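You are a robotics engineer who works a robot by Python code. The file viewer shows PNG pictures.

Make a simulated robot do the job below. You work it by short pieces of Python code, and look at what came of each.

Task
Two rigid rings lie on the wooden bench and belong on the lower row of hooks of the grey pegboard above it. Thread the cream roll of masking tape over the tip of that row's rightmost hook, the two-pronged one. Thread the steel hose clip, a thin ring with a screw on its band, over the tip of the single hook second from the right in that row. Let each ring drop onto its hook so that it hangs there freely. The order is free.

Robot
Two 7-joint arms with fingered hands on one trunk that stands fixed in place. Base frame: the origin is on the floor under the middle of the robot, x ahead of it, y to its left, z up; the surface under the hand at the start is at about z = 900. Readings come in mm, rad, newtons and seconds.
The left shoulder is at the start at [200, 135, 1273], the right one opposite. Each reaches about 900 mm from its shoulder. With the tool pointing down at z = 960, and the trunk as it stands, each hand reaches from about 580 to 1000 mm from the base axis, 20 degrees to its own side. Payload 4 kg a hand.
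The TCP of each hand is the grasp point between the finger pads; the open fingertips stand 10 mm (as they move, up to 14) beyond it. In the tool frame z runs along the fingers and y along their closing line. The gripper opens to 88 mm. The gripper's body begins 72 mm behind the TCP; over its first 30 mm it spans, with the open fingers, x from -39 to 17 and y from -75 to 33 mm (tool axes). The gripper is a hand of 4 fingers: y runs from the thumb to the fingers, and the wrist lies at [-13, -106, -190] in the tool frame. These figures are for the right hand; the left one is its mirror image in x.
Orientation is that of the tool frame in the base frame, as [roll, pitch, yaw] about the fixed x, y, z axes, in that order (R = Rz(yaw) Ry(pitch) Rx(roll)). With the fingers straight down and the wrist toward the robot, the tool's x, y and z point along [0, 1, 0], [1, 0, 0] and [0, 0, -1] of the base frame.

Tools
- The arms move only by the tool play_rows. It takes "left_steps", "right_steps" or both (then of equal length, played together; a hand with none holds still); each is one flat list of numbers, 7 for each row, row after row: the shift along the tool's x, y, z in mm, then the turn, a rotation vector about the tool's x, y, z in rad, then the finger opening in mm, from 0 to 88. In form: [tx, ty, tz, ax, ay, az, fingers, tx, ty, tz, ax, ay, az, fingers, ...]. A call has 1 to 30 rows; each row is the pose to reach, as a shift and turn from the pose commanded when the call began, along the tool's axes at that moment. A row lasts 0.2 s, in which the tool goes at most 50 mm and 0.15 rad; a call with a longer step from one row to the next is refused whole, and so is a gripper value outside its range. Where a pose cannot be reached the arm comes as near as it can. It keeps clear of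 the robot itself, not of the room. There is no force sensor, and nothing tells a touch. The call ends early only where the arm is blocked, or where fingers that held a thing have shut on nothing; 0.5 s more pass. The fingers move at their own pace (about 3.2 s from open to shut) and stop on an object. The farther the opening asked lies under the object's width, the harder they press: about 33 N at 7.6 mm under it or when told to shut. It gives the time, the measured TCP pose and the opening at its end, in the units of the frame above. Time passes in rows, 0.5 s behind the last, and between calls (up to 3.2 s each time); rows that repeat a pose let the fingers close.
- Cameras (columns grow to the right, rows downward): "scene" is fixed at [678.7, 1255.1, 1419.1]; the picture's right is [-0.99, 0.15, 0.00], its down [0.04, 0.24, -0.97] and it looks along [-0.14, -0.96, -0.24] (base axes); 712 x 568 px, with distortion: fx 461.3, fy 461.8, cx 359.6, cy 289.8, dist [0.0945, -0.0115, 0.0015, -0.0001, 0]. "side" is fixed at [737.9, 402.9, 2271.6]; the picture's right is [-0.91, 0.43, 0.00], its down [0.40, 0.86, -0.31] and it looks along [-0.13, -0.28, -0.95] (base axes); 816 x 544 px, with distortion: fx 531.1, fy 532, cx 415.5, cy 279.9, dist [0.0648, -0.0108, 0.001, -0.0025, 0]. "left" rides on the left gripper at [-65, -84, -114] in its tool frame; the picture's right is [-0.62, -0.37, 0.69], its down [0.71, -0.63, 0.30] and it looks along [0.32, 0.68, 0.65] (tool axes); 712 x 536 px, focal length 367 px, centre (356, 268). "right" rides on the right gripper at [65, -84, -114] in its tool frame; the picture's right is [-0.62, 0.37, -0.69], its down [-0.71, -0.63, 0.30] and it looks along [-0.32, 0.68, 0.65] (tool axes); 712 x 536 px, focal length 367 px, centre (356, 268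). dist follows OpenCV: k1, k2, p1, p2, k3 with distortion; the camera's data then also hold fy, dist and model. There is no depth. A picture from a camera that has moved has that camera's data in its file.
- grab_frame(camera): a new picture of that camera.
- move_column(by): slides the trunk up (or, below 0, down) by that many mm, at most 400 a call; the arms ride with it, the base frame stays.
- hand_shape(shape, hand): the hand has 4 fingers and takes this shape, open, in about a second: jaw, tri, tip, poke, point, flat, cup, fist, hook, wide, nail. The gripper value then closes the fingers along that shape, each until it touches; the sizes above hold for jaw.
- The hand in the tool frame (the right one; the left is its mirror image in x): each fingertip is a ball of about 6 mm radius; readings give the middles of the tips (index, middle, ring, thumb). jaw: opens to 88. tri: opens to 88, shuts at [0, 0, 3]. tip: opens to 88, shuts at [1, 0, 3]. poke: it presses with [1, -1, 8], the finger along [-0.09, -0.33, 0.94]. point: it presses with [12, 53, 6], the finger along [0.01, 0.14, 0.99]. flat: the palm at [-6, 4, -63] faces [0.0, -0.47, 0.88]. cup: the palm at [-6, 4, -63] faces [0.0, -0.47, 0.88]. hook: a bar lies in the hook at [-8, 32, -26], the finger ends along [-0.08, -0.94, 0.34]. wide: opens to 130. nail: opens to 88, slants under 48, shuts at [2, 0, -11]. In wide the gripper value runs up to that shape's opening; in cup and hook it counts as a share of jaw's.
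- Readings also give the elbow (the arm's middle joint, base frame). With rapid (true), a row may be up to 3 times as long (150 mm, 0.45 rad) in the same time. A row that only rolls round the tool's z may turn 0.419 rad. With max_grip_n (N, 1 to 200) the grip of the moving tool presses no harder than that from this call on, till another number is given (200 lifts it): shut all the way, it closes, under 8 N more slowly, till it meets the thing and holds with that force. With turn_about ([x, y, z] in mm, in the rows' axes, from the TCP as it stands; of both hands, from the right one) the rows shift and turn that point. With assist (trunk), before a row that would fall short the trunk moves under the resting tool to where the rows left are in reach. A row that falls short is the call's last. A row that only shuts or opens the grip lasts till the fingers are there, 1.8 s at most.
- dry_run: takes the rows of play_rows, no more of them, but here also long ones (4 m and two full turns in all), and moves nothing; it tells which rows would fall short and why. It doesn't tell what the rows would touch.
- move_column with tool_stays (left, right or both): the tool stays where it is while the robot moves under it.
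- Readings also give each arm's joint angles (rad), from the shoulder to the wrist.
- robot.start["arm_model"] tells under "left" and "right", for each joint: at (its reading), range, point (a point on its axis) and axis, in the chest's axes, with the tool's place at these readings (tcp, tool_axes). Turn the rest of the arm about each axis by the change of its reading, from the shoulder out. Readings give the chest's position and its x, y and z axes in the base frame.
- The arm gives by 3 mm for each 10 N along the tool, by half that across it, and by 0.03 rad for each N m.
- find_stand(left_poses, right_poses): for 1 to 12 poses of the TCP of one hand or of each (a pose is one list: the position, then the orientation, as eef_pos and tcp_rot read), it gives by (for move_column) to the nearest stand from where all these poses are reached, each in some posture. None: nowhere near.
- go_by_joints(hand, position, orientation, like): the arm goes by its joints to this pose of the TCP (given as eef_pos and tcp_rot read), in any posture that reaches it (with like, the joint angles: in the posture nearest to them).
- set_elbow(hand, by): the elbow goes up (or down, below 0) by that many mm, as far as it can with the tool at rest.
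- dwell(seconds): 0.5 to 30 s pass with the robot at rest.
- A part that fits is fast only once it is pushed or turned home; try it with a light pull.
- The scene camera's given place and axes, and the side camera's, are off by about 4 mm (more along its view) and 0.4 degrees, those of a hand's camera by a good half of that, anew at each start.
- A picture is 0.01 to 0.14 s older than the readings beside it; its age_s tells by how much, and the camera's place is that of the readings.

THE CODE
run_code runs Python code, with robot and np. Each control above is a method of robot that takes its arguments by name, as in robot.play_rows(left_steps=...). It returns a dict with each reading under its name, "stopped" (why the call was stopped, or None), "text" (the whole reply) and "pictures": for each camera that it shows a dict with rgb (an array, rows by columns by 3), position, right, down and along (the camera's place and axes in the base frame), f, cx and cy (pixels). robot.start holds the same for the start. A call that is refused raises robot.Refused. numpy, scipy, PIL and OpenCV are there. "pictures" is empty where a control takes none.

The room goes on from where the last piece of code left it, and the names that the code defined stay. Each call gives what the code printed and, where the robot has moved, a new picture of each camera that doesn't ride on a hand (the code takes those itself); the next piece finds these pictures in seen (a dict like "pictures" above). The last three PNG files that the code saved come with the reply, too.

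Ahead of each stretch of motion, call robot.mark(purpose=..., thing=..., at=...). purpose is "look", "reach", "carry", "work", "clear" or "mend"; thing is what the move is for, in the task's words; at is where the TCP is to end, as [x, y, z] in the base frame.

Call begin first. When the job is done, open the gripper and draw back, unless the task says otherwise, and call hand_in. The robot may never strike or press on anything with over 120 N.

Request:
begin()

```text
The code runs in /workdir/runs/start0.
time_s: 0.0
left_eef_pos: [493.1, 323.8, 1549.8]
left_tcp_rot: [3.141, -0.002, 1.57]
left_finger_gap: 87.5
left_shape: jaw
left_fingertips: [[-5.0, 48.5, 2.1], [9.7, 50.0, 2.8], [22.6, 50.7, 0.1], [0.4, -49.6, 1.2]]
left_joint angles: [0.504, -0.183, -0.253, 1.529, 0.398, 1.318, -0.771]
left_elbow: [169.2, 130.2, 1633.0]
right_eef_pos: [459.0, -40.3, 1603.0]
right_tcp_rot: [-3.141, 0.001, 1.57]
right_finger_gap: 87.6
right_shape: jaw
right_fingertips: [[5.3, 48.6, 1.7], [-8.5, 50.0, 2.7], [-23.4, 49.7, -0.6], [-0.5, -50.2, 0.4]]
right_joint angles: [-0.211, -0.384, 0.147, 1.503, -0.164, 1.41, 0.339]
right_elbow: [99.0, -151.6, 1620.0]
trunk travel left (down, up): [-728.0, 42.0]
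chest position: [200.1, -3.8, 1271.6]
chest axes: [[1.0, 0.0, -0.0006], [0.0, 1.0, 0.0021], [0.0006, -0.0021, 1.0]]
at 0 s; pictures: scene, side
```

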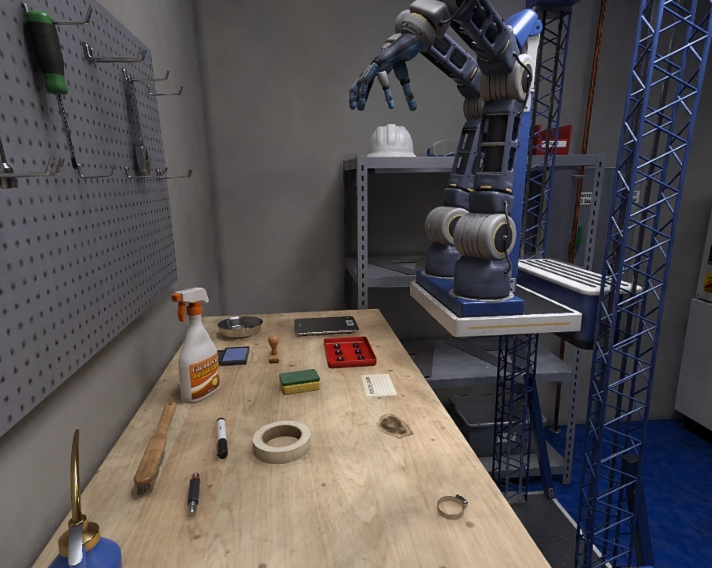

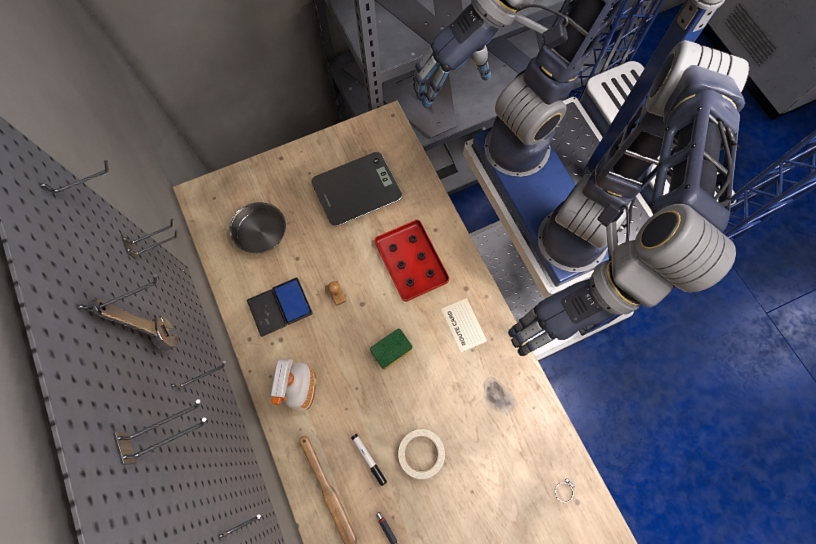

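```python
import numpy as np, cv2, json
from PIL import Image
s=robot.start
print(s.keys())
for k,v in s.items():
    if k not in('pictures','text'): print(k, v)
for k,p in s['pictures'].items():
    print(k,{a:(b if a!='rgb' else b.shape) for a,b in p.items()})
pics={}
for c in ['scene','side','left','right']:
    r=robot.grab_frame(camera=c)
    pics[c]=r['pictures'][c]
    print(c,{a:(b if a!='rgb' else b.shape) for a,b in pics[c].items()})
    Image.fromarray(pics[c]['rgb']).save(f'{c}0.png')
print([m for m in dir(robot) if not m.startswith('_')])
```

```text
dict_keys(['stopped', 'text', 'time_s', 'left_eef_pos', 'left_tcp_rot', 'left_finger_gap', 'left_shape', 'left_fingertips', 'left_joint angles', 'left_elbow', 'right_eef_pos', 'right_tcp_rot', 'right_finger_gap', 'right_shape', 'right_fingertips', 'right_joint angles', 'right_elbow', 'trunk travel left (down, up)', 'chest position', 'chest axes', 'pictures', 'arm_model'])
stopped None
time_s 0.0
left_eef_pos [493.1, 323.8, 1549.8]
left_tcp_rot [3.141, -0.002, 1.57]
left_finger_gap 87.5
left_shape jaw
left_fingertips [[-5.0, 48.5, 2.1], [9.7, 50.0, 2.8], [22.6, 50.7, 0.1], [0.4, -49.6, 1.2]]
left_joint angles [0.504, -0.183, -0.253, 1.529, 0.398, 1.318, -0.771]
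left_elbow [169.2, 130.2, 1633.0]
right_eef_pos [459.0, -40.3, 1603.0]
right_tcp_rot [-3.141, 0.001, 1.57]
right_finger_gap 87.6
right_shape jaw
right_fingertips [[5.3, 48.6, 1.7], [-8.5, 50.0, 2.7], [-23.4, 49.7, -0.6], [-0.5, -50.2, 0.4]]
right_joint angles [-0.211, -0.384, 0.147, 1.503, -0.164, 1.41, 0.339]
right_elbow [99.0, -151.6, 1620.0]
trunk travel left (down, up) [-728.0, 42.0]
chest position [200.1, -3.8, 1271.6]
chest axes [[1.0, 0.0, -0.0006], [0.0, 1.0, 0.0021], [0.0006, -0.0021, 1.0]]
arm_model {'left': {'at': [0.50457, -0.18274, -0.25342, 1.52856, 0.39863, 1.31807, -0.77161], 'range': [[-2.16421, 2.16421], [-1.46608, 2.05949], [-2.56563, 2.56563], [0.03491, 2.56563], [-2.86234, 2.86234], [-2.00713, 2.00713], [-3.00197, 3.00197]], 'point': [[-0.7, 137.3, -150.5], [-0.7, 137.7, -0.5], [-18.0, 128.4, 105.9], [-31.9, 131.9, 360.4], [33.1, 196.8, 418.7], [186.2, 343.7, 465.7], [228.4, 343.5, 409.8]], 'axis': [[-0.0006, 0.0021, 1.0], [-0.4834, 0.8754, -0.0021], [0.1597, 0.0858, -0.9834], [-0.6838, 0.7282, -0.0475], [-0.7047, -0.6758, -0.2163], [-0.5566, 0.7155, -0.4223], [-0.6024, 0.0025, 0.7982]], 'slides': [False, False, False, False, False, False, False], 'tcp': [292.3, 330.5, 276.0], 'tool_axes': [[0.0, 1.0, -0.0032], [1.0, 0.0, 0.0007], [0.0007, -0.0032, -1.0]]}, 'right': {'at': [-0.21066, -0.38415, 0.14626, 1.5029, -0.16406, 1.41075, 0.33842], 'range': [[-2.16421, 2.16421], [-1.46608, 2.05949], [-2.56563, 2.56563], [0.03491, 2.56563], [-2.86234, 2.86234], [-2.00713, 2.00713], [-3.00197, 3.00197]], 'point': [[-0.7, -132.6, -149.9], [-0.7, -132.3, 0.1], [-40.4, -140.6, 100.3], [-101.0, -147.5, 347.9], [-30.9, -117.5, 425.5], [151.6, -46.0, 519.5], [193.7, -46.1, 463.6]], 'axis': [[0.0006, -0.0021, -1.0], [-0.2091, 0.9779, -0.0022], [-0.3671, -0.0764, 0.9271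], [-0.3389, 0.9391, -0.0568], [0.8394, 0.3291, 0.4326], [-0.265, 0.9427, -0.203], [0.6023, -0.0026, -0.7983]], 'slides': [False, False, False, False, False, False, False], 'tcp': [257.6, -34.0, 329.7], 'tool_axes': [[0.0, 1.0, -0.0032], [1.0, 0.0, 0.0006], [0.0006, -0.0032, -1.0]]}}
scene {'position': array([ 678.7, 1255.1, 1419.1]), 'right': array([-0.9888,  0.149 ,  0.    ]), 'down': array([ 0.0357,  0.237 , -0.9709]), 'along': array([-0.1447, -0.96  , -0.2397]), 'f': 461.3, 'cx': 359.6, 'cy': 289.8, 'fy': 461.8, 'dist': array([ 0.0945, -0.0115,  0.0015, -0.0001,  0.    ]), 'model': 'radial', 'age_s': 0.068, 'rgb': (568, 712, 3)}
right {'position': array([ 374.4,   24.7, 1716.3]), 'right': array([ 0.3691, -0.6204,  0.692 ]), 'down': array([-0.6303, -0.7143, -0.304 ]), 'along': array([ 0.683 , -0.3239, -0.6547]), 'f': 366.6, 'cx': 356.0, 'cy': 268.0, 'age_s': 0.027, 'rgb': (536, 712, 3)}
left {'position': array([ 409.9,  258.3, 1663.9]), 'right': array([-0.3696, -0.6181, -0.6937]), 'down': array([-0.6295,  0.7157, -0.3023]), 'along': array([ 0.6834,  0.325 , -0.6537]), 'f': 366.6, 'cx': 356.0, 'cy': 268.0, 'age_s': 0.043, 'rgb': (536, 712, 3)}
side {'position': array([ 737.9,  402.9, 2271.6]), 'right': array([-0.9052,  0.4251,  0.    ]), 'down': array([ 0.4047,  0.8617, -0.3061]), 'along': array([-0.1301, -0.2771, -0.952 ]), 'f': 531.1, 'cx': 415.5, 'cy': 279.9, 'fy': 532.0, 'dist': array([ 0.0648, -0.0108,  0.001 , -0.0025,  0.    ]), 'model': 'radial', 'age_s': 0.08, 'rgb': (544, 816, 3)}
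scene {'position': array([ 678.7, 1255.1, 1419.1]), 'right': array([-0.9888,  0.149 ,  0.    ]), 'down': array([ 0.0357,  0.237 , -0.9709]), 'along': array([-0.1447, -0.96  , -0.2397]), 'f': 461.3, 'cx': 359.6, 'cy': 289.8, 'fy': 461.8, 'dist': array([ 0.0945, -0.0115,  0.0015, -0.0001,  0.    ]), 'model': 'radial', 'age_s': 0.068, 'rgb': (568, 712, 3)}
side {'position': array([ 737.9,  402.9, 2271.6]), 'right': array([-0.9052,  0.4251,  0.    ]), 'down': array([ 0.4047,  0.8617, -0.3061]), 'along': array([-0.1301, -0.2771, -0.952 ]), 'f': 531.1, 'cx': 415.5, 'cy': 279.9, 'fy': 532.0, 'dist': array([ 0.0648, -0.0108,  0.001 , -0.0025,  0.    ]), 'model': 'radial', 'age_s': 0.08, 'rgb': (544, 816, 3)}
left {'position': array([ 409.9,  258.3, 1663.9]), 'right': array([-0.3696, -0.6181, -0.6937]), 'down': array([-0.6295,  0.7157, -0.3023]), 'along': array([ 0.6834,  0.325 , -0.6537]), 'f': 366.6, 'cx': 356.0, 'cy': 268.0, 'age_s': 0.043, 'rgb': (536, 712, 3)}
right {'position': array([ 374.4,   24.7, 1716.3]), 'right': array([ 0.3691, -0.6204,  0.692 ]), 'down': array([-0.6303, -0.7143, -0.304 ]), 'along': array([ 0.683 , -0.3239, -0.6547]), 'f': 366.6, 'cx': 356.0, 'cy': 268.0, 'age_s': 0.027, 'rgb': (536, 712, 3)}
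['Refused', 'start']
at 0 s; pictures: side0.png, left0.png, right0.png
```

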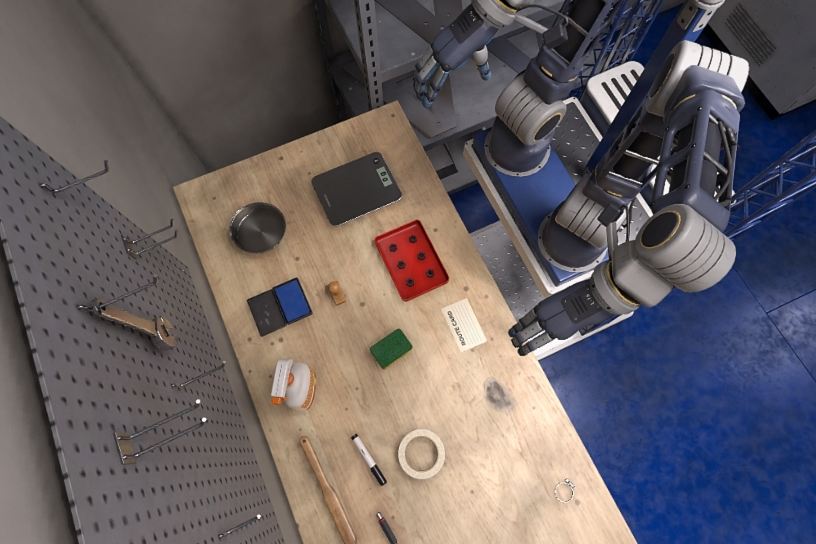

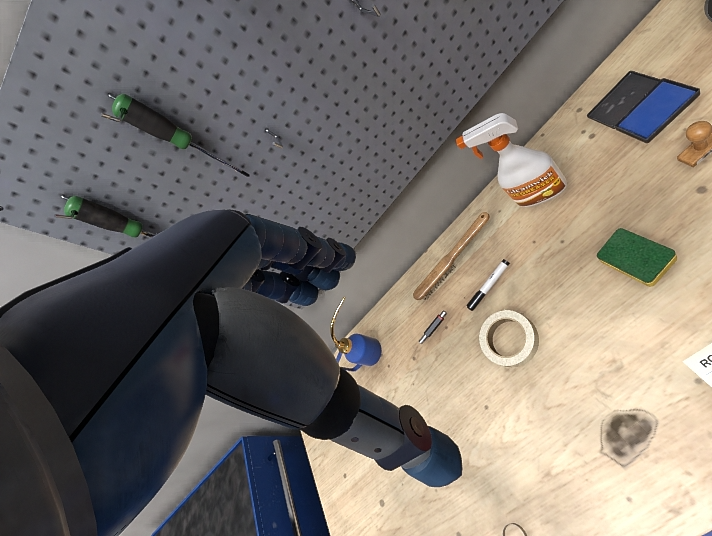

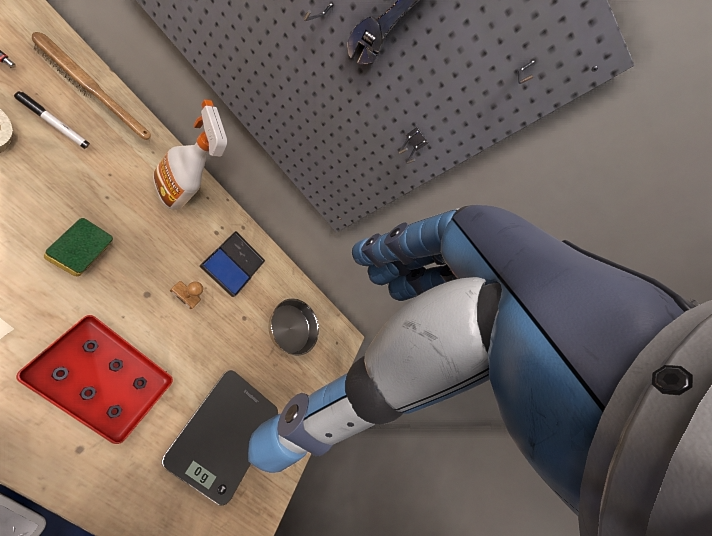

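```python
from scipy.spatial.transform import Rotation as Rot
from PIL import ImageDraw
def K(p):
    return np.array([[p['f'],0,p['cx']],[0,p.get('fy',p['f']),p['cy']],[0,0,1.]])
def D(p): return np.array(p.get('dist',np.zeros(5)),float)
def RC(p):
    M=np.array([p['right'],p['down'],p['along']],float)
    U,_,Vt=np.linalg.svd(M); return U@Vt
def ray(p,uv):
    n=cv2.undistortPoints(np.array([[uv]],float),K(p),D(p))[0,0]
    d=RC(p).T@np.array([n[0],n[1],1]); return np.array(p['position'],float), d/np.linalg.norm(d)
def proj(p,X):
    X=np.atleast_2d(np.array(X,float)); Xc=(X-p['position'])@RC(p).T
    uv,_=cv2.projectPoints(Xc,np.zeros(3),np.zeros(3),K(p),D(p)); return uv[:,0,:]
def onplane(p,uv,val,ax=2):
    o,d=ray(p,uv); return o+d*(val-o[ax])/d[ax]
def tri(obs):
    A=np.zeros((3,3));b=np.zeros(3)
    for p,uv in obs:
        o,d=ray(p,uv);M=np.eye(3)-np.outer(d,d);A+=M;b+=M@o
    X=np.linalg.solve(A,b)
    return X,[np.round(proj(p,X)[0]-uv,1) for p,uv in obs]
def crop(p,box,sc,name=None,pts=None,grid=20,gain=1.0):
    rgb=p['rgb'] if isinstance(p,dict) else p
    x0,y0,x1,y1=[int(v) for v in box]
    a=np.clip(rgb.astype(float)*gain,0,255).astype(np.uint8)
    im=Image.fromarray(a).crop((x0,y0,x1,y1)).resize(((x1-x0)*sc,(y1-y0)*sc),Image.BICUBIC)
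    d=ImageDraw.Draw(im)
    if grid:
        for x in range((x0//grid+1)*grid,x1,grid):
            X=(x-x0+.5)*sc; d.line([X,0,X,8],fill=(255,255,0)); d.text((X+2,8),str(x),fill=(255,255,0))
        for y in range((y0//grid+1)*grid,y1,grid):
            Y=(y-y0+.5)*sc; d.line([0,Y,8,Y],fill=(255,255,0)); d.text((10,Y-5),str(y),fill=(255,255,0))
    if pts is not None:
        for u,v in pts:
            X=(u-x0+.5)*sc;Y=(v-y0+.5)*sc; d.ellipse([X-1.2,Y-1.2,X+1.2,Y+1.2],fill=(255,0,0))
    if name: im.save(name)
    return im
def avg(cam,n=6):
    fr=[robot.grab_frame(camera=cam)['pictures'][cam] for i in range(n)]
    p=dict(fr[-1]); p['rgb']=np.mean([f['rgb'].astype(float) for f in fr],0).round().astype(np.uint8); return p
np.set_printoptions(precision=3,suppress=True)
crop(pics['side'],(20,140,260,400),4,'a.png',gain=1.4)
crop(pics['scene'],(0,0,220,220),5,'b.png',gain=1.4)
crop(pics['right'],(280,0,560,190),4,'c.png',gain=1.4)
```

```text
at 0 s; pictures: a.png, b.png, c.png
```

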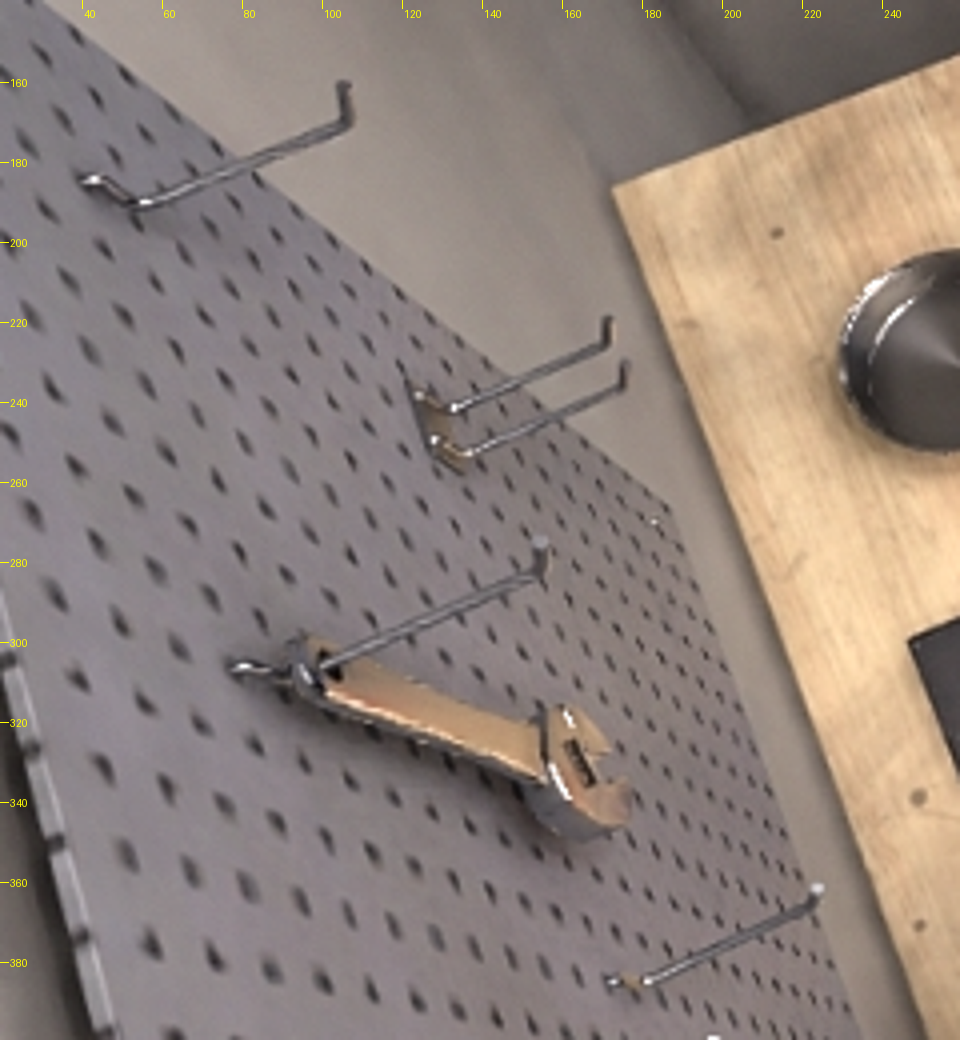

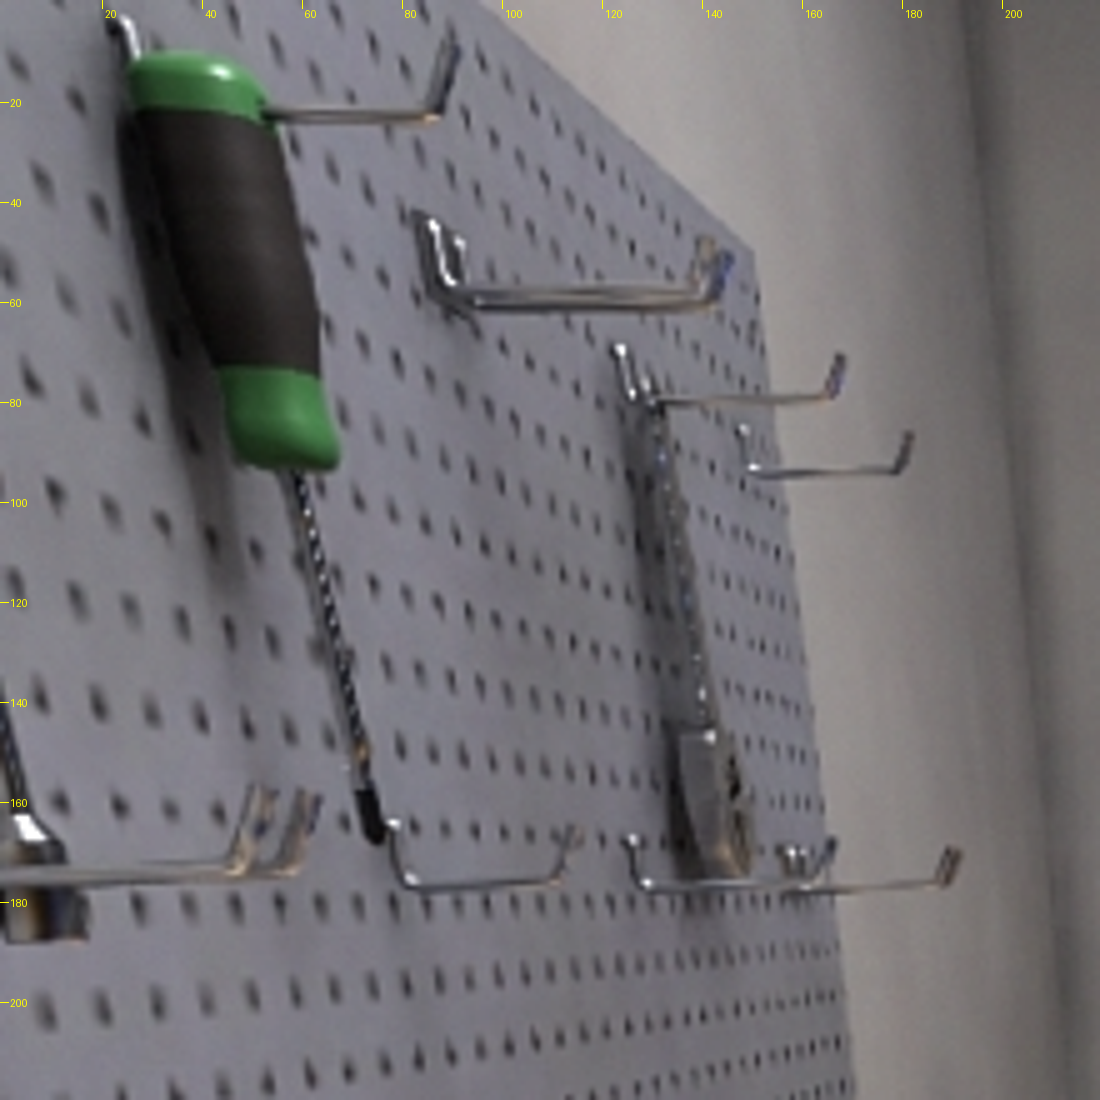

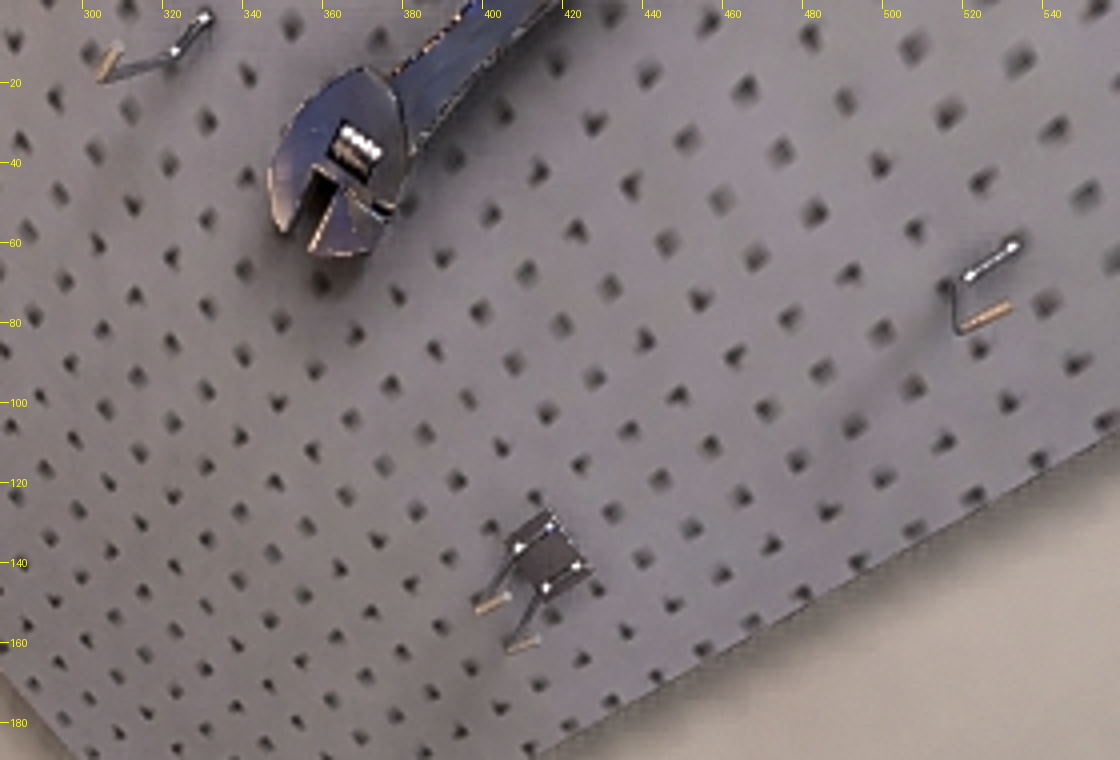

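```python
P0={c:avg(c) for c in ['scene','side','left','right']}
def sheet(ims,name,cols=2):
    w=max(i.width for i in ims);h=max(i.height for i in ims);rows=(len(ims)+cols-1)//cols
    S=Image.new('RGB',(w*cols,h*rows))
    for k,i in enumerate(ims): S.paste(i,((k%cols)*w,(k//cols)*h))
    S.save(name)
sheet([crop(P0['side'],(115,205,185,265),9,grid=10,gain=1.4),crop(P0['side'],(163,345,233,405),9,grid=10,gain=1.4),
       crop(P0['scene'],(124,145,194,205),9,grid=10,gain=1.4),crop(P0['right'],(380,115,450,175),9,grid=10,gain=1.4),
       crop(P0['right'],(285,0,355,60),9,grid=10,gain=1.4),crop(P0['left'],(330,0,400,60),9,grid=10,gain=1.4)],'a.png')
sheet([crop(P0['side'],(545,470,585,510),14,grid=10),crop(P0['scene'],(432,486,472,526),14,grid=10),
       crop(P0['side'],(386,420,456,490),8,grid=10),crop(P0['scene'],(247,407,317,477),8,grid=10),
       crop(P0['left'],(473,303,543,373),8,grid=10),crop(P0['left'],(495,496,535,536),14,grid=10)],'b.png')
```

```text
at 0 s; pictures: a.png, b.png
```

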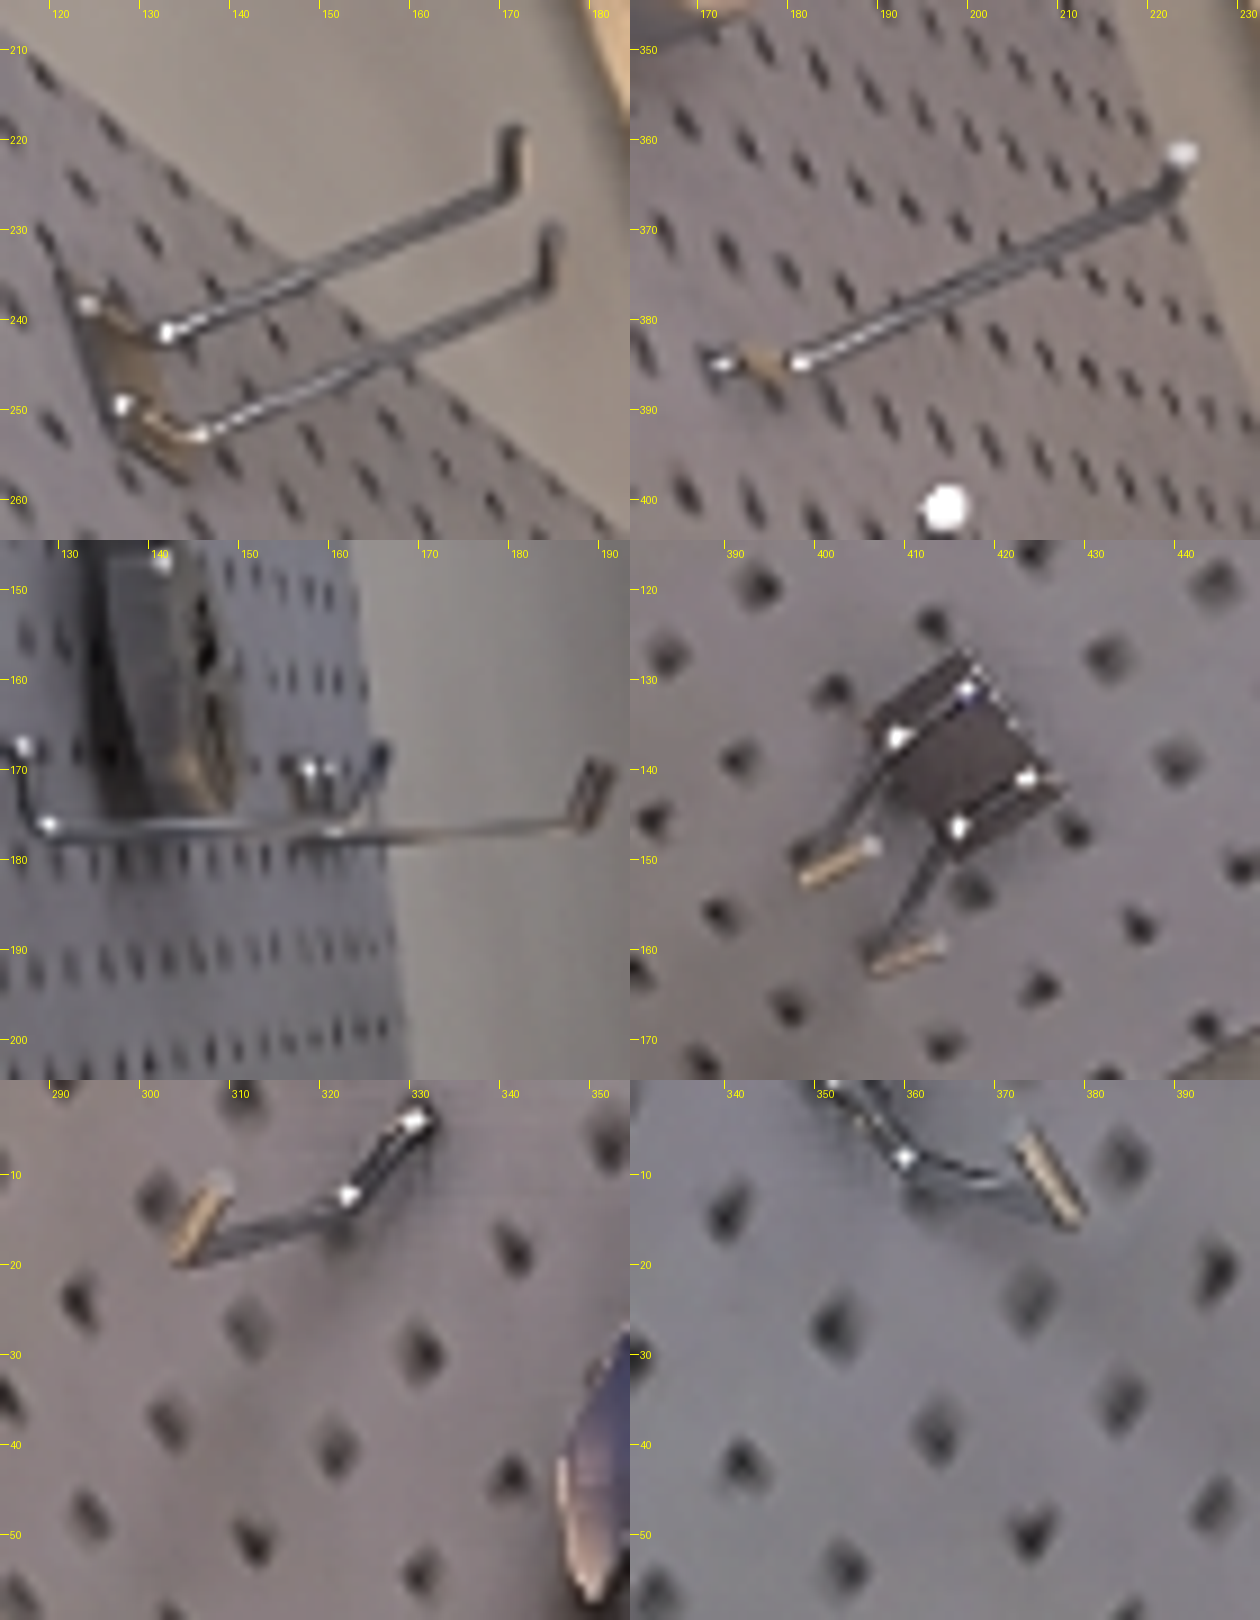

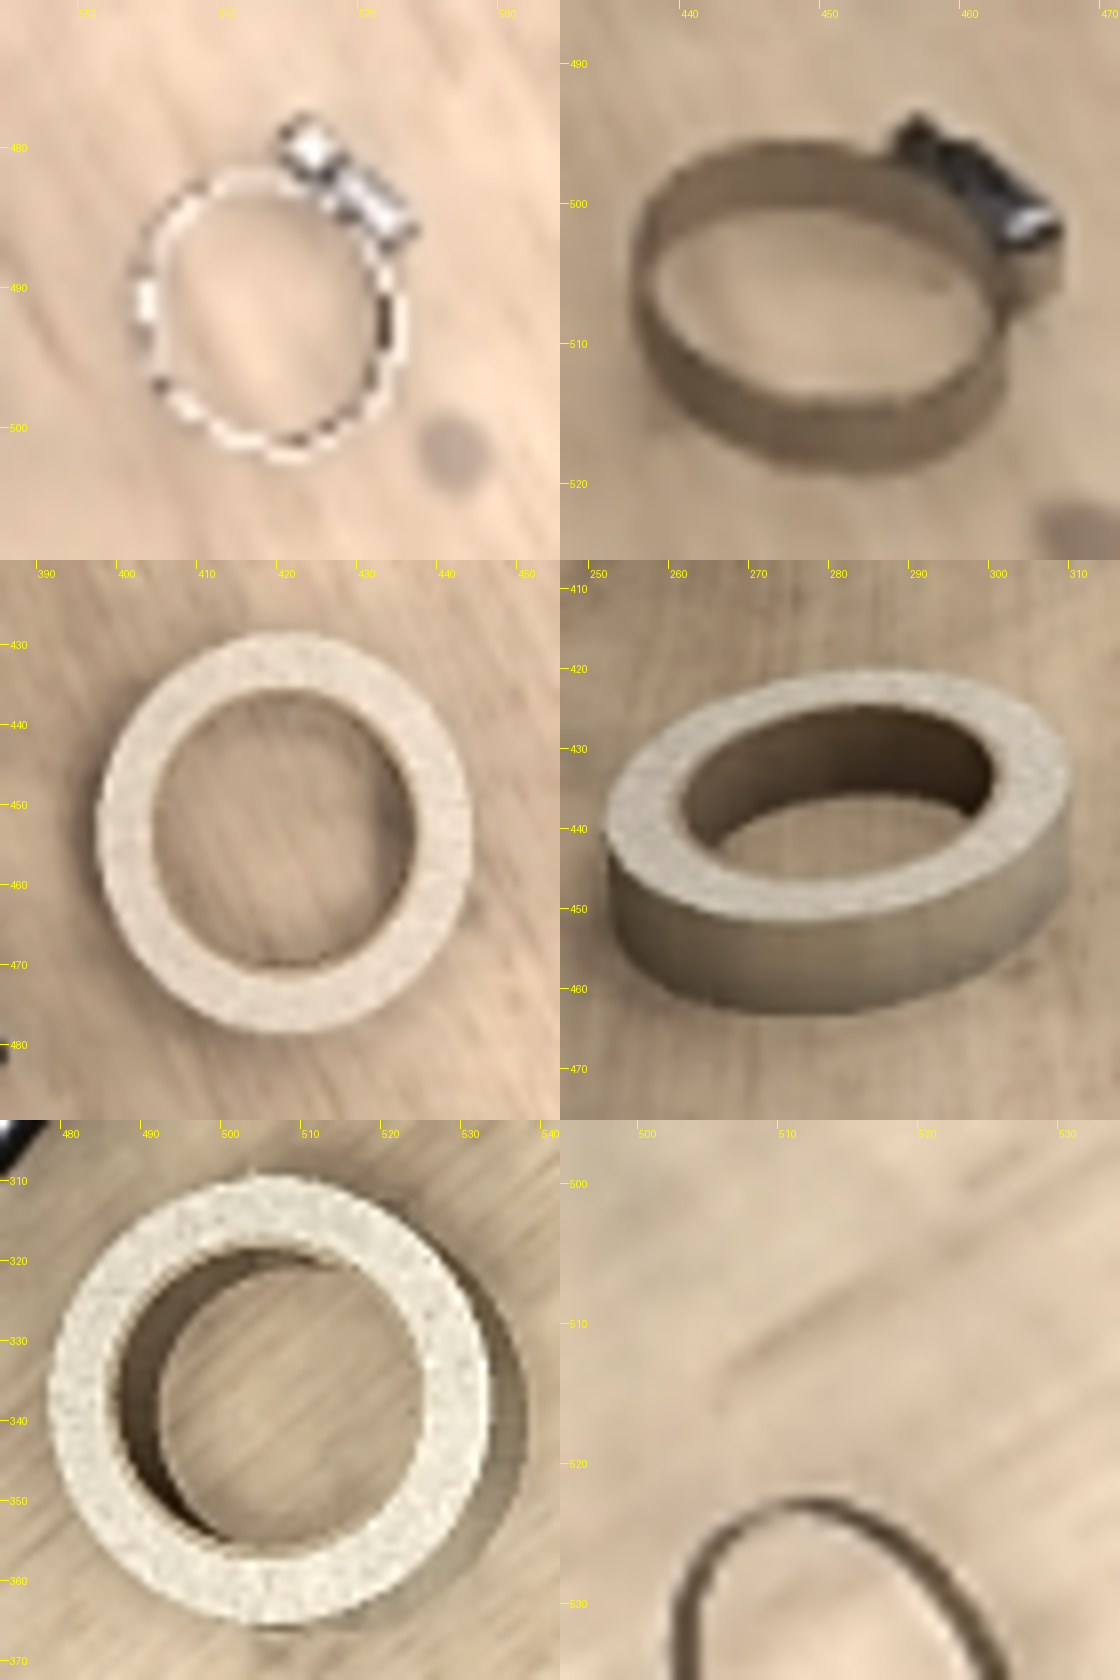

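```python
S,C,L,Rr=P0['side'],P0['scene'],P0['left'],P0['right']
feat={
 'dTipR':{'side':(171.5,219.3),'right':(413.6,159.3),'scene':(190.8,169.8)},
 'dTipL':{'side':(175.8,230.2),'right':(406.3,148.5),'scene':(189.3,169.5)},
 'dBendR':{'side':(170.8,225.3),'right':(406.3,162.3),'scene':(188.5,176)},
 'dBendL':{'side':(174.8,236),'right':(398.6,152),'scene':(187,176)},
 'dRootR':{'side':(132.5,241.6),'right':(415.5,147)},
 'dRootL':{'side':(136.3,253),'right':(408.7,137),'scene':(160.3,177.2)},
 'sTip':{'side':(223.9,361.5),'right':(308.8,11),'scene':(166,167.7),'left':(373.2,5.2)},
 'sBend':{'side':(222,366.5),'right':(304.3,19.5),'scene':(162,175.8),'left':(379,15.2)},
 'sRoot':{'side':(181,385),'right':(322.7,13),'scene':(128.7,176.5),'left':(360.3,8.8)},
 'sTop':{'side':(172.6,385),'right':(330.3,4),'scene':(126,167.4),'left':(352,-0.5)},
 'tape':{'side':(421,453.5),'scene':(281.3,435.3),'left':(506.2,337.5)},
 'clip':{'side':(564,492),'scene':(450,504.9)},
 'knot':{'side':(576.8,501.8),'scene':(469,523.7)},
}
for k,o in feat.items():
    print(k,*tri([(P0[c],uv) for c,uv in o.items()]))
# top view rectified of bench for each camera
def rect(p,z,x0=330,x1=1100,y0=-500,y1=750,res=1.0):
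    ys=np.arange(y1,y0,-res);xs=np.arange(x1,x0,-res)
    Y,X=np.meshgrid(ys,xs); P=np.stack([X.ravel(),Y.ravel(),np.full(X.size,z)],1)
    uv=proj(p,P).reshape(*X.shape,2).astype(np.float32)
    return cv2.remap(p['rgb'],uv[...,0],uv[...,1],cv2.INTER_CUBIC)
sheet([Image.fromarray(rect(P0[c],900,res=1.5)) for c in P0],'a.png')
```

```text
dTipR [ 943.393 -108.519 1434.679] [array([5.2, 0.7]), array([0.6, 2.9]), array([-3.5, -1.9])]
dTipL [ 942.895  -86.43  1435.226] [array([5.2, 0.5]), array([0.5, 2.9]), array([-3.6, -1.9])]
dBendR [ 951.202 -108.183 1417.85 ] [array([5.7, 0.7]), array([1.2, 2.6]), array([-3.7, -1.6])]
dBendL [ 950.829  -86.227 1417.808] [array([6. , 0.7]), array([1.4, 2.6]), array([-3.8, -1.6])]
dRootR [1025.383 -107.758 1415.896] [array([1.4, 2. ]), array([1.9, 0.8])]
dRootL [1017.743  -85.576 1415.196] [array([6.2, 0.1]), array([0.5, 2.7]), array([-4.3, -2.2])]
sTip [ 942.559  155.703 1436.691] [array([ 5.1, -0.9]), array([2.1, 2.7]), array([-4. , -2.7]), array([1.3, 2.6])]
sBend [ 952.236  156.226 1418.778] [array([ 5. , -1.1]), array([2., 2.]), array([-4. , -2.2]), array([1.1, 2.1])]
sRoot [1018.242  156.501 1417.548] [array([ 5.2, -1. ]), array([1.9, 1.9]), array([-4.4, -2.9]), array([1.7, 2.1])]
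sTop [1021.823  156.375 1435.21 ] [array([ 6.5, -1.4]), array([2.3, 2.2]), array([-4.8, -2.5]), array([0.9, 1.7])]
tape [717.985 412.333 918.638] [array([ 3.5, -1.2]), array([-4.9,  0.3]), array([ 0.8, -0.1])]
clip [447.369 633.106 904.144] [array([ 3.5, -0.8]), array([-5.2,  0.9])]
knot [428.846 665.607 895.737] [array([ 3.6, -0.8]), array([-5.6,  0.9])]
at 0 s; pictures: a.png
```

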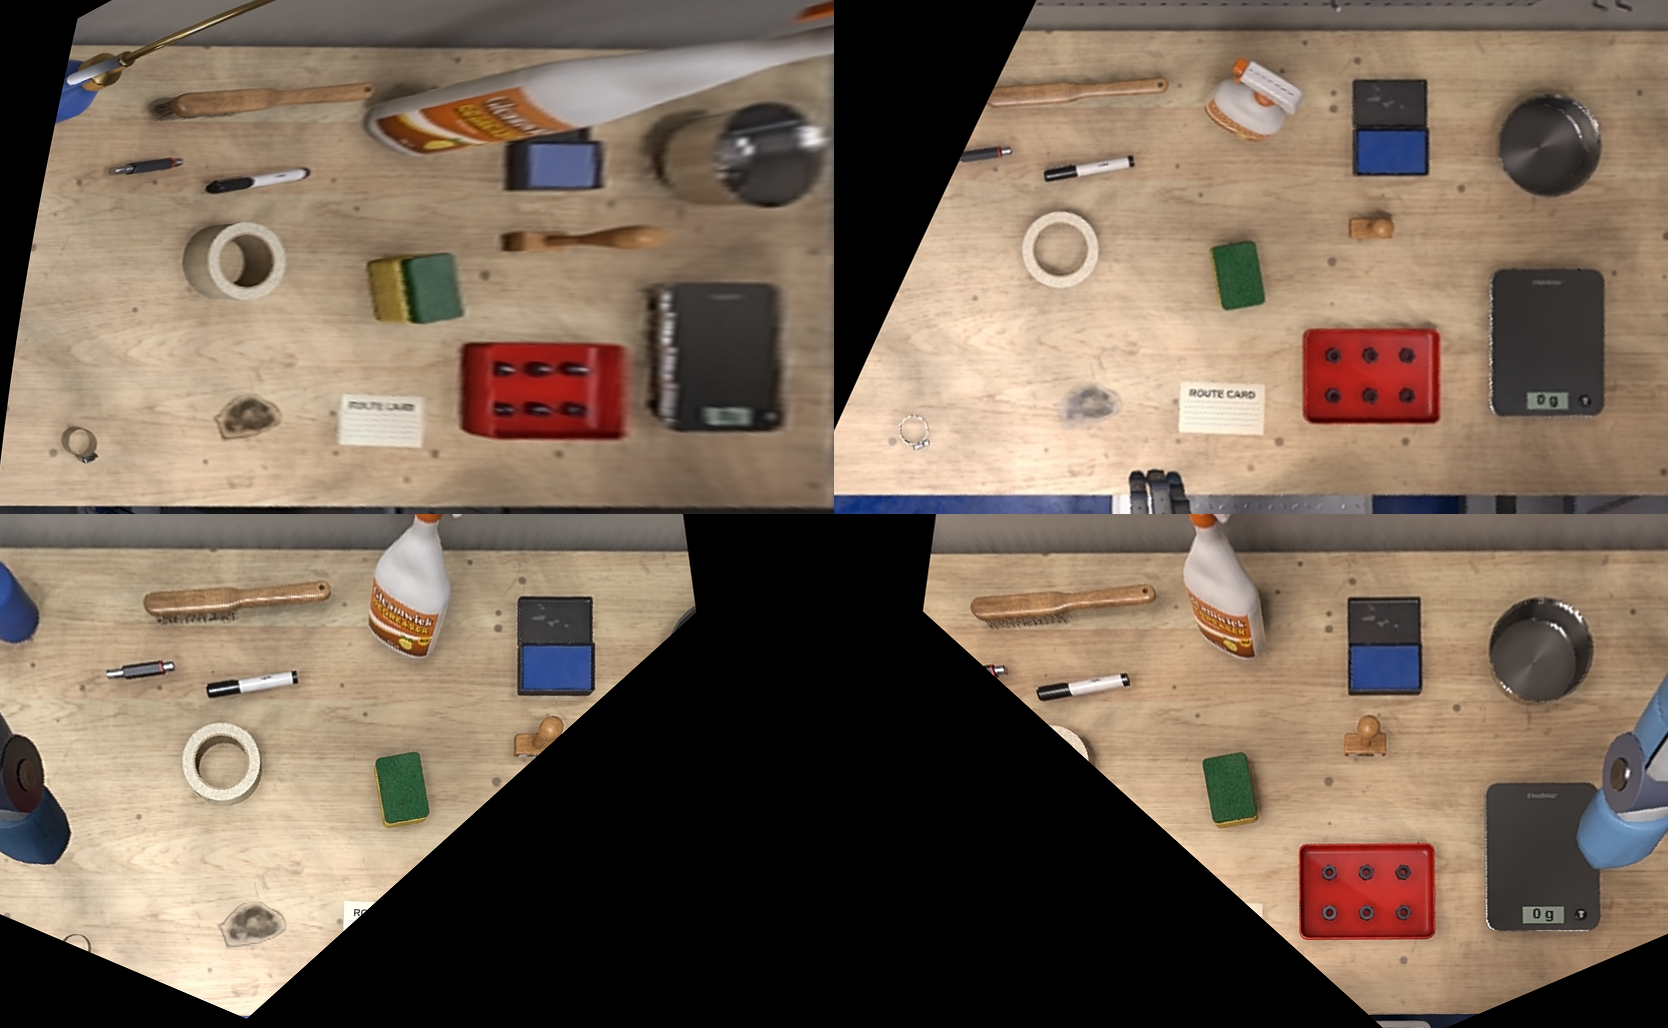

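```python
from scipy.optimize import least_squares
def blob(p,xy,z=900,w=16,ws=9):
    xy=np.array(xy,float)
    g=np.arange(-30,30.01,.5);X,Y=np.meshgrid(g,g,indexing='ij')
    P=np.stack([X.ravel()+xy[0],Y.ravel()+xy[1],np.full(X.size,z)],1)
    uv=proj(p,P).reshape(*X.shape,2).astype(np.float32)
    im=cv2.remap(p['rgb'].astype(np.float32).mean(2),uv[...,0],uv[...,1],cv2.INTER_CUBIC)
    d=cv2.GaussianBlur(im,(0,0),16)-cv2.GaussianBlur(im,(0,0),6)
    d[np.hypot(X,Y)>ws]=-99
    i=np.unravel_index(d.argmax(),d.shape)
    return tuple(uv[i].astype(float)),d[i],(X[i],Y[i])
off={'scene':(0,0),'side':(834,0),'left':(0,514),'right':(834,514)}
kn={'k1':{'scene':(484,274),'side':(1332,261),'left':(496,781),'right':(1324,782)},
'k2':{'scene':(503,440),'side':(1344,428),'right':(1336,947)},
'k3':{'scene':(322,453),'side':(1162,441)},
'k4':{'scene':(238,453),'side':(1075,442),'left':(241,961)},
'k5':{'scene':(364,208),'side':(1202,195),'left':(365,714),'right':(1195,715)},
'k6':{'scene':(56,452),'side':(891,442)},
'k7':{'scene':(630,204),'side':(1461,188),'right':(1456,709)},
'k8':{'scene':(565,454),'side':(1407,441),'right':(1403,960)},
'k9':{'side':(1302,44),'left':(466,564),'right':(1297,565)},
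'k10':{'side':(1359,60),'left':(522,580),'right':(1352,582)},
}
F={k:dict(v) for k,v in feat.items() if k!='knot'}
for k,o in kn.items():
    F[k]={}
    for c,(u,v) in o.items():
        xy=(1100-(v-off[c][1])*1.5,750-(u-off[c][0])*1.5)
        uv,sc,dd=blob(P0[c],xy); print(k,c,xy,np.round(uv,1),round(sc,1),dd)
        F[k][c]=uv
def Tpose(r,h): return np.array(r[h+'_eef_pos'],float),Rot.from_euler('xyz',r[h+'_tcp_rot']).as_matrix()
tips=[]
for h in ['left','right']:
    t,R=Tpose(s,h); tips+=list(t+np.array(s[h+'_fingertips'])@R.T)
tips=np.array(tips)
sheet([crop(C,(335,55,425,125),8,pts=proj(C,tips),grid=10,gain=1.8),crop(S,(405,45,495,115),8,pts=proj(S,tips),grid=10,gain=1.5),crop(S,(495,300,585,370),8,pts=proj(S,tips),grid=10,gain=1.8)],'a.png')
sheet([crop(L,(240,200,500,500),3,pts=proj(L,tips[:4]),gain=1.8),crop(Rr,(220,200,480,500),3,pts=proj(Rr,tips[4:]))],'b.png')
```

```text
k1 scene (689.0, 24.0) [291.1 365.3] 27.4 (np.float64(-1.0), np.float64(-1.0))
k1 side (708.5, 3.0) [361.9 303.8] 27.3 (np.float64(0.0), np.float64(0.5))
k1 left (699.5, 6.0) [699.4 189.4] 22.7 (np.float64(1.5), np.float64(1.0))
k1 right (698.0, 15.0) [146.9 294.3] 28.1 (np.float64(2.0), np.float64(-6.5))
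k2 scene (440.0, -4.5) [373.7 357.1] 33.4 (np.float64(7.5), np.float64(4.0))
k2 side (458.0, -15.0) [440.1 261.7] 19.6 (np.float64(9.0), np.float64(0.0))
k2 right (450.5, -3.0) [ 29.5 407.2] -2.4 (np.float64(-8.5), np.float64(2.5))
k3 scene (420.5, 267.0) [407.7 399.7] 3.3 (np.float64(-6.0), np.float64(4.5))
k3 side (438.5, 258.0) [498.5 345.6] 4.0 (np.float64(-7.5), np.float64(0.0))
k4 scene (420.5, 393.0) [422.8 428.4] 1.2 (np.float64(-5.5), np.float64(7.0))
k4 side (437.0, 388.5) [524.2 393.5] 5.1 (np.float64(-7.5), np.float64(4.5))
k4 left (429.5, 388.5) [649.1 480.6] 3.0 (np.float64(-7.0), np.float64(5.5))
k5 scene (788.0, 204.0) [248.8 399.7] 12.4 (np.float64(0.0), np.float64(9.0))
k5 side (807.5, 198.0) [356.3 388.2] 16.3 (np.float64(1.0), np.float64(2.5))
k5 left (800.0, 202.5) [561.8 241.1] 20.6 (np.float64(0.5), np.float64(0.0))
k5 right (798.5, 208.5) [106.9 197.2] 18.7 (np.float64(0.0), np.float64(-3.5))
k6 scene (422.0, 666.0) [469.1 524.3] 28.4 (np.float64(0.0), np.float64(5.0))
k6 side (437.0, 664.5) [576.8 502. ] 24.9 (np.float64(1.5), np.float64(-1.5))
k7 scene (794.0, -195.0) [254.6 340.9] 3.5 (np.float64(9.0), np.float64(0.0))
k7 side (818.0, -190.5) [296.8 258.3] 29.4 (np.float64(0.0), np.float64(0.0))
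k7 right (807.5, -183.0) [243.9 317.9] 32.8 (np.float64(2.5), np.float64(-0.5))
k8 scene (419.0, -97.5) [377.6 346. ] 23.7 (np.float64(0.0), np.float64(9.0))
k8 side (438.5, -109.5) [435.1 229.6] 29.3 (np.float64(-0.5), np.float64(3.0))
k8 right (431.0, -103.5) [ 79.  449.4] 28.4 (np.float64(0.0), np.float64(0.0))
k9 side (1034.0, 48.0) [249.4 371. ] 17.0 (np.float64(2.5), np.float64(-4.0))
k9 left (1025.0, 51.0) [542.  134.7] 22.5 (np.float64(3.0), np.float64(-5.0))
k9 right (1023.5, 55.5) [227.1 199.5] 21.1 (np.float64(2.0), np.float64(-4.0))
k10 side (1010.0, -37.5) [249.2 338.9] 26.1 (np.float64(-0.5), np.float64(3.0))
k10 left (1001.0, -33.0) [578.6 109.7] 30.6 (np.float64(0.0), np.float64(0.5))
k10 right (998.0, -27.0) [242.8 227.2] 29.9 (np.float64(1.5), np.float64(0.0))
at 0 s; pictures: a.png, b.png
```

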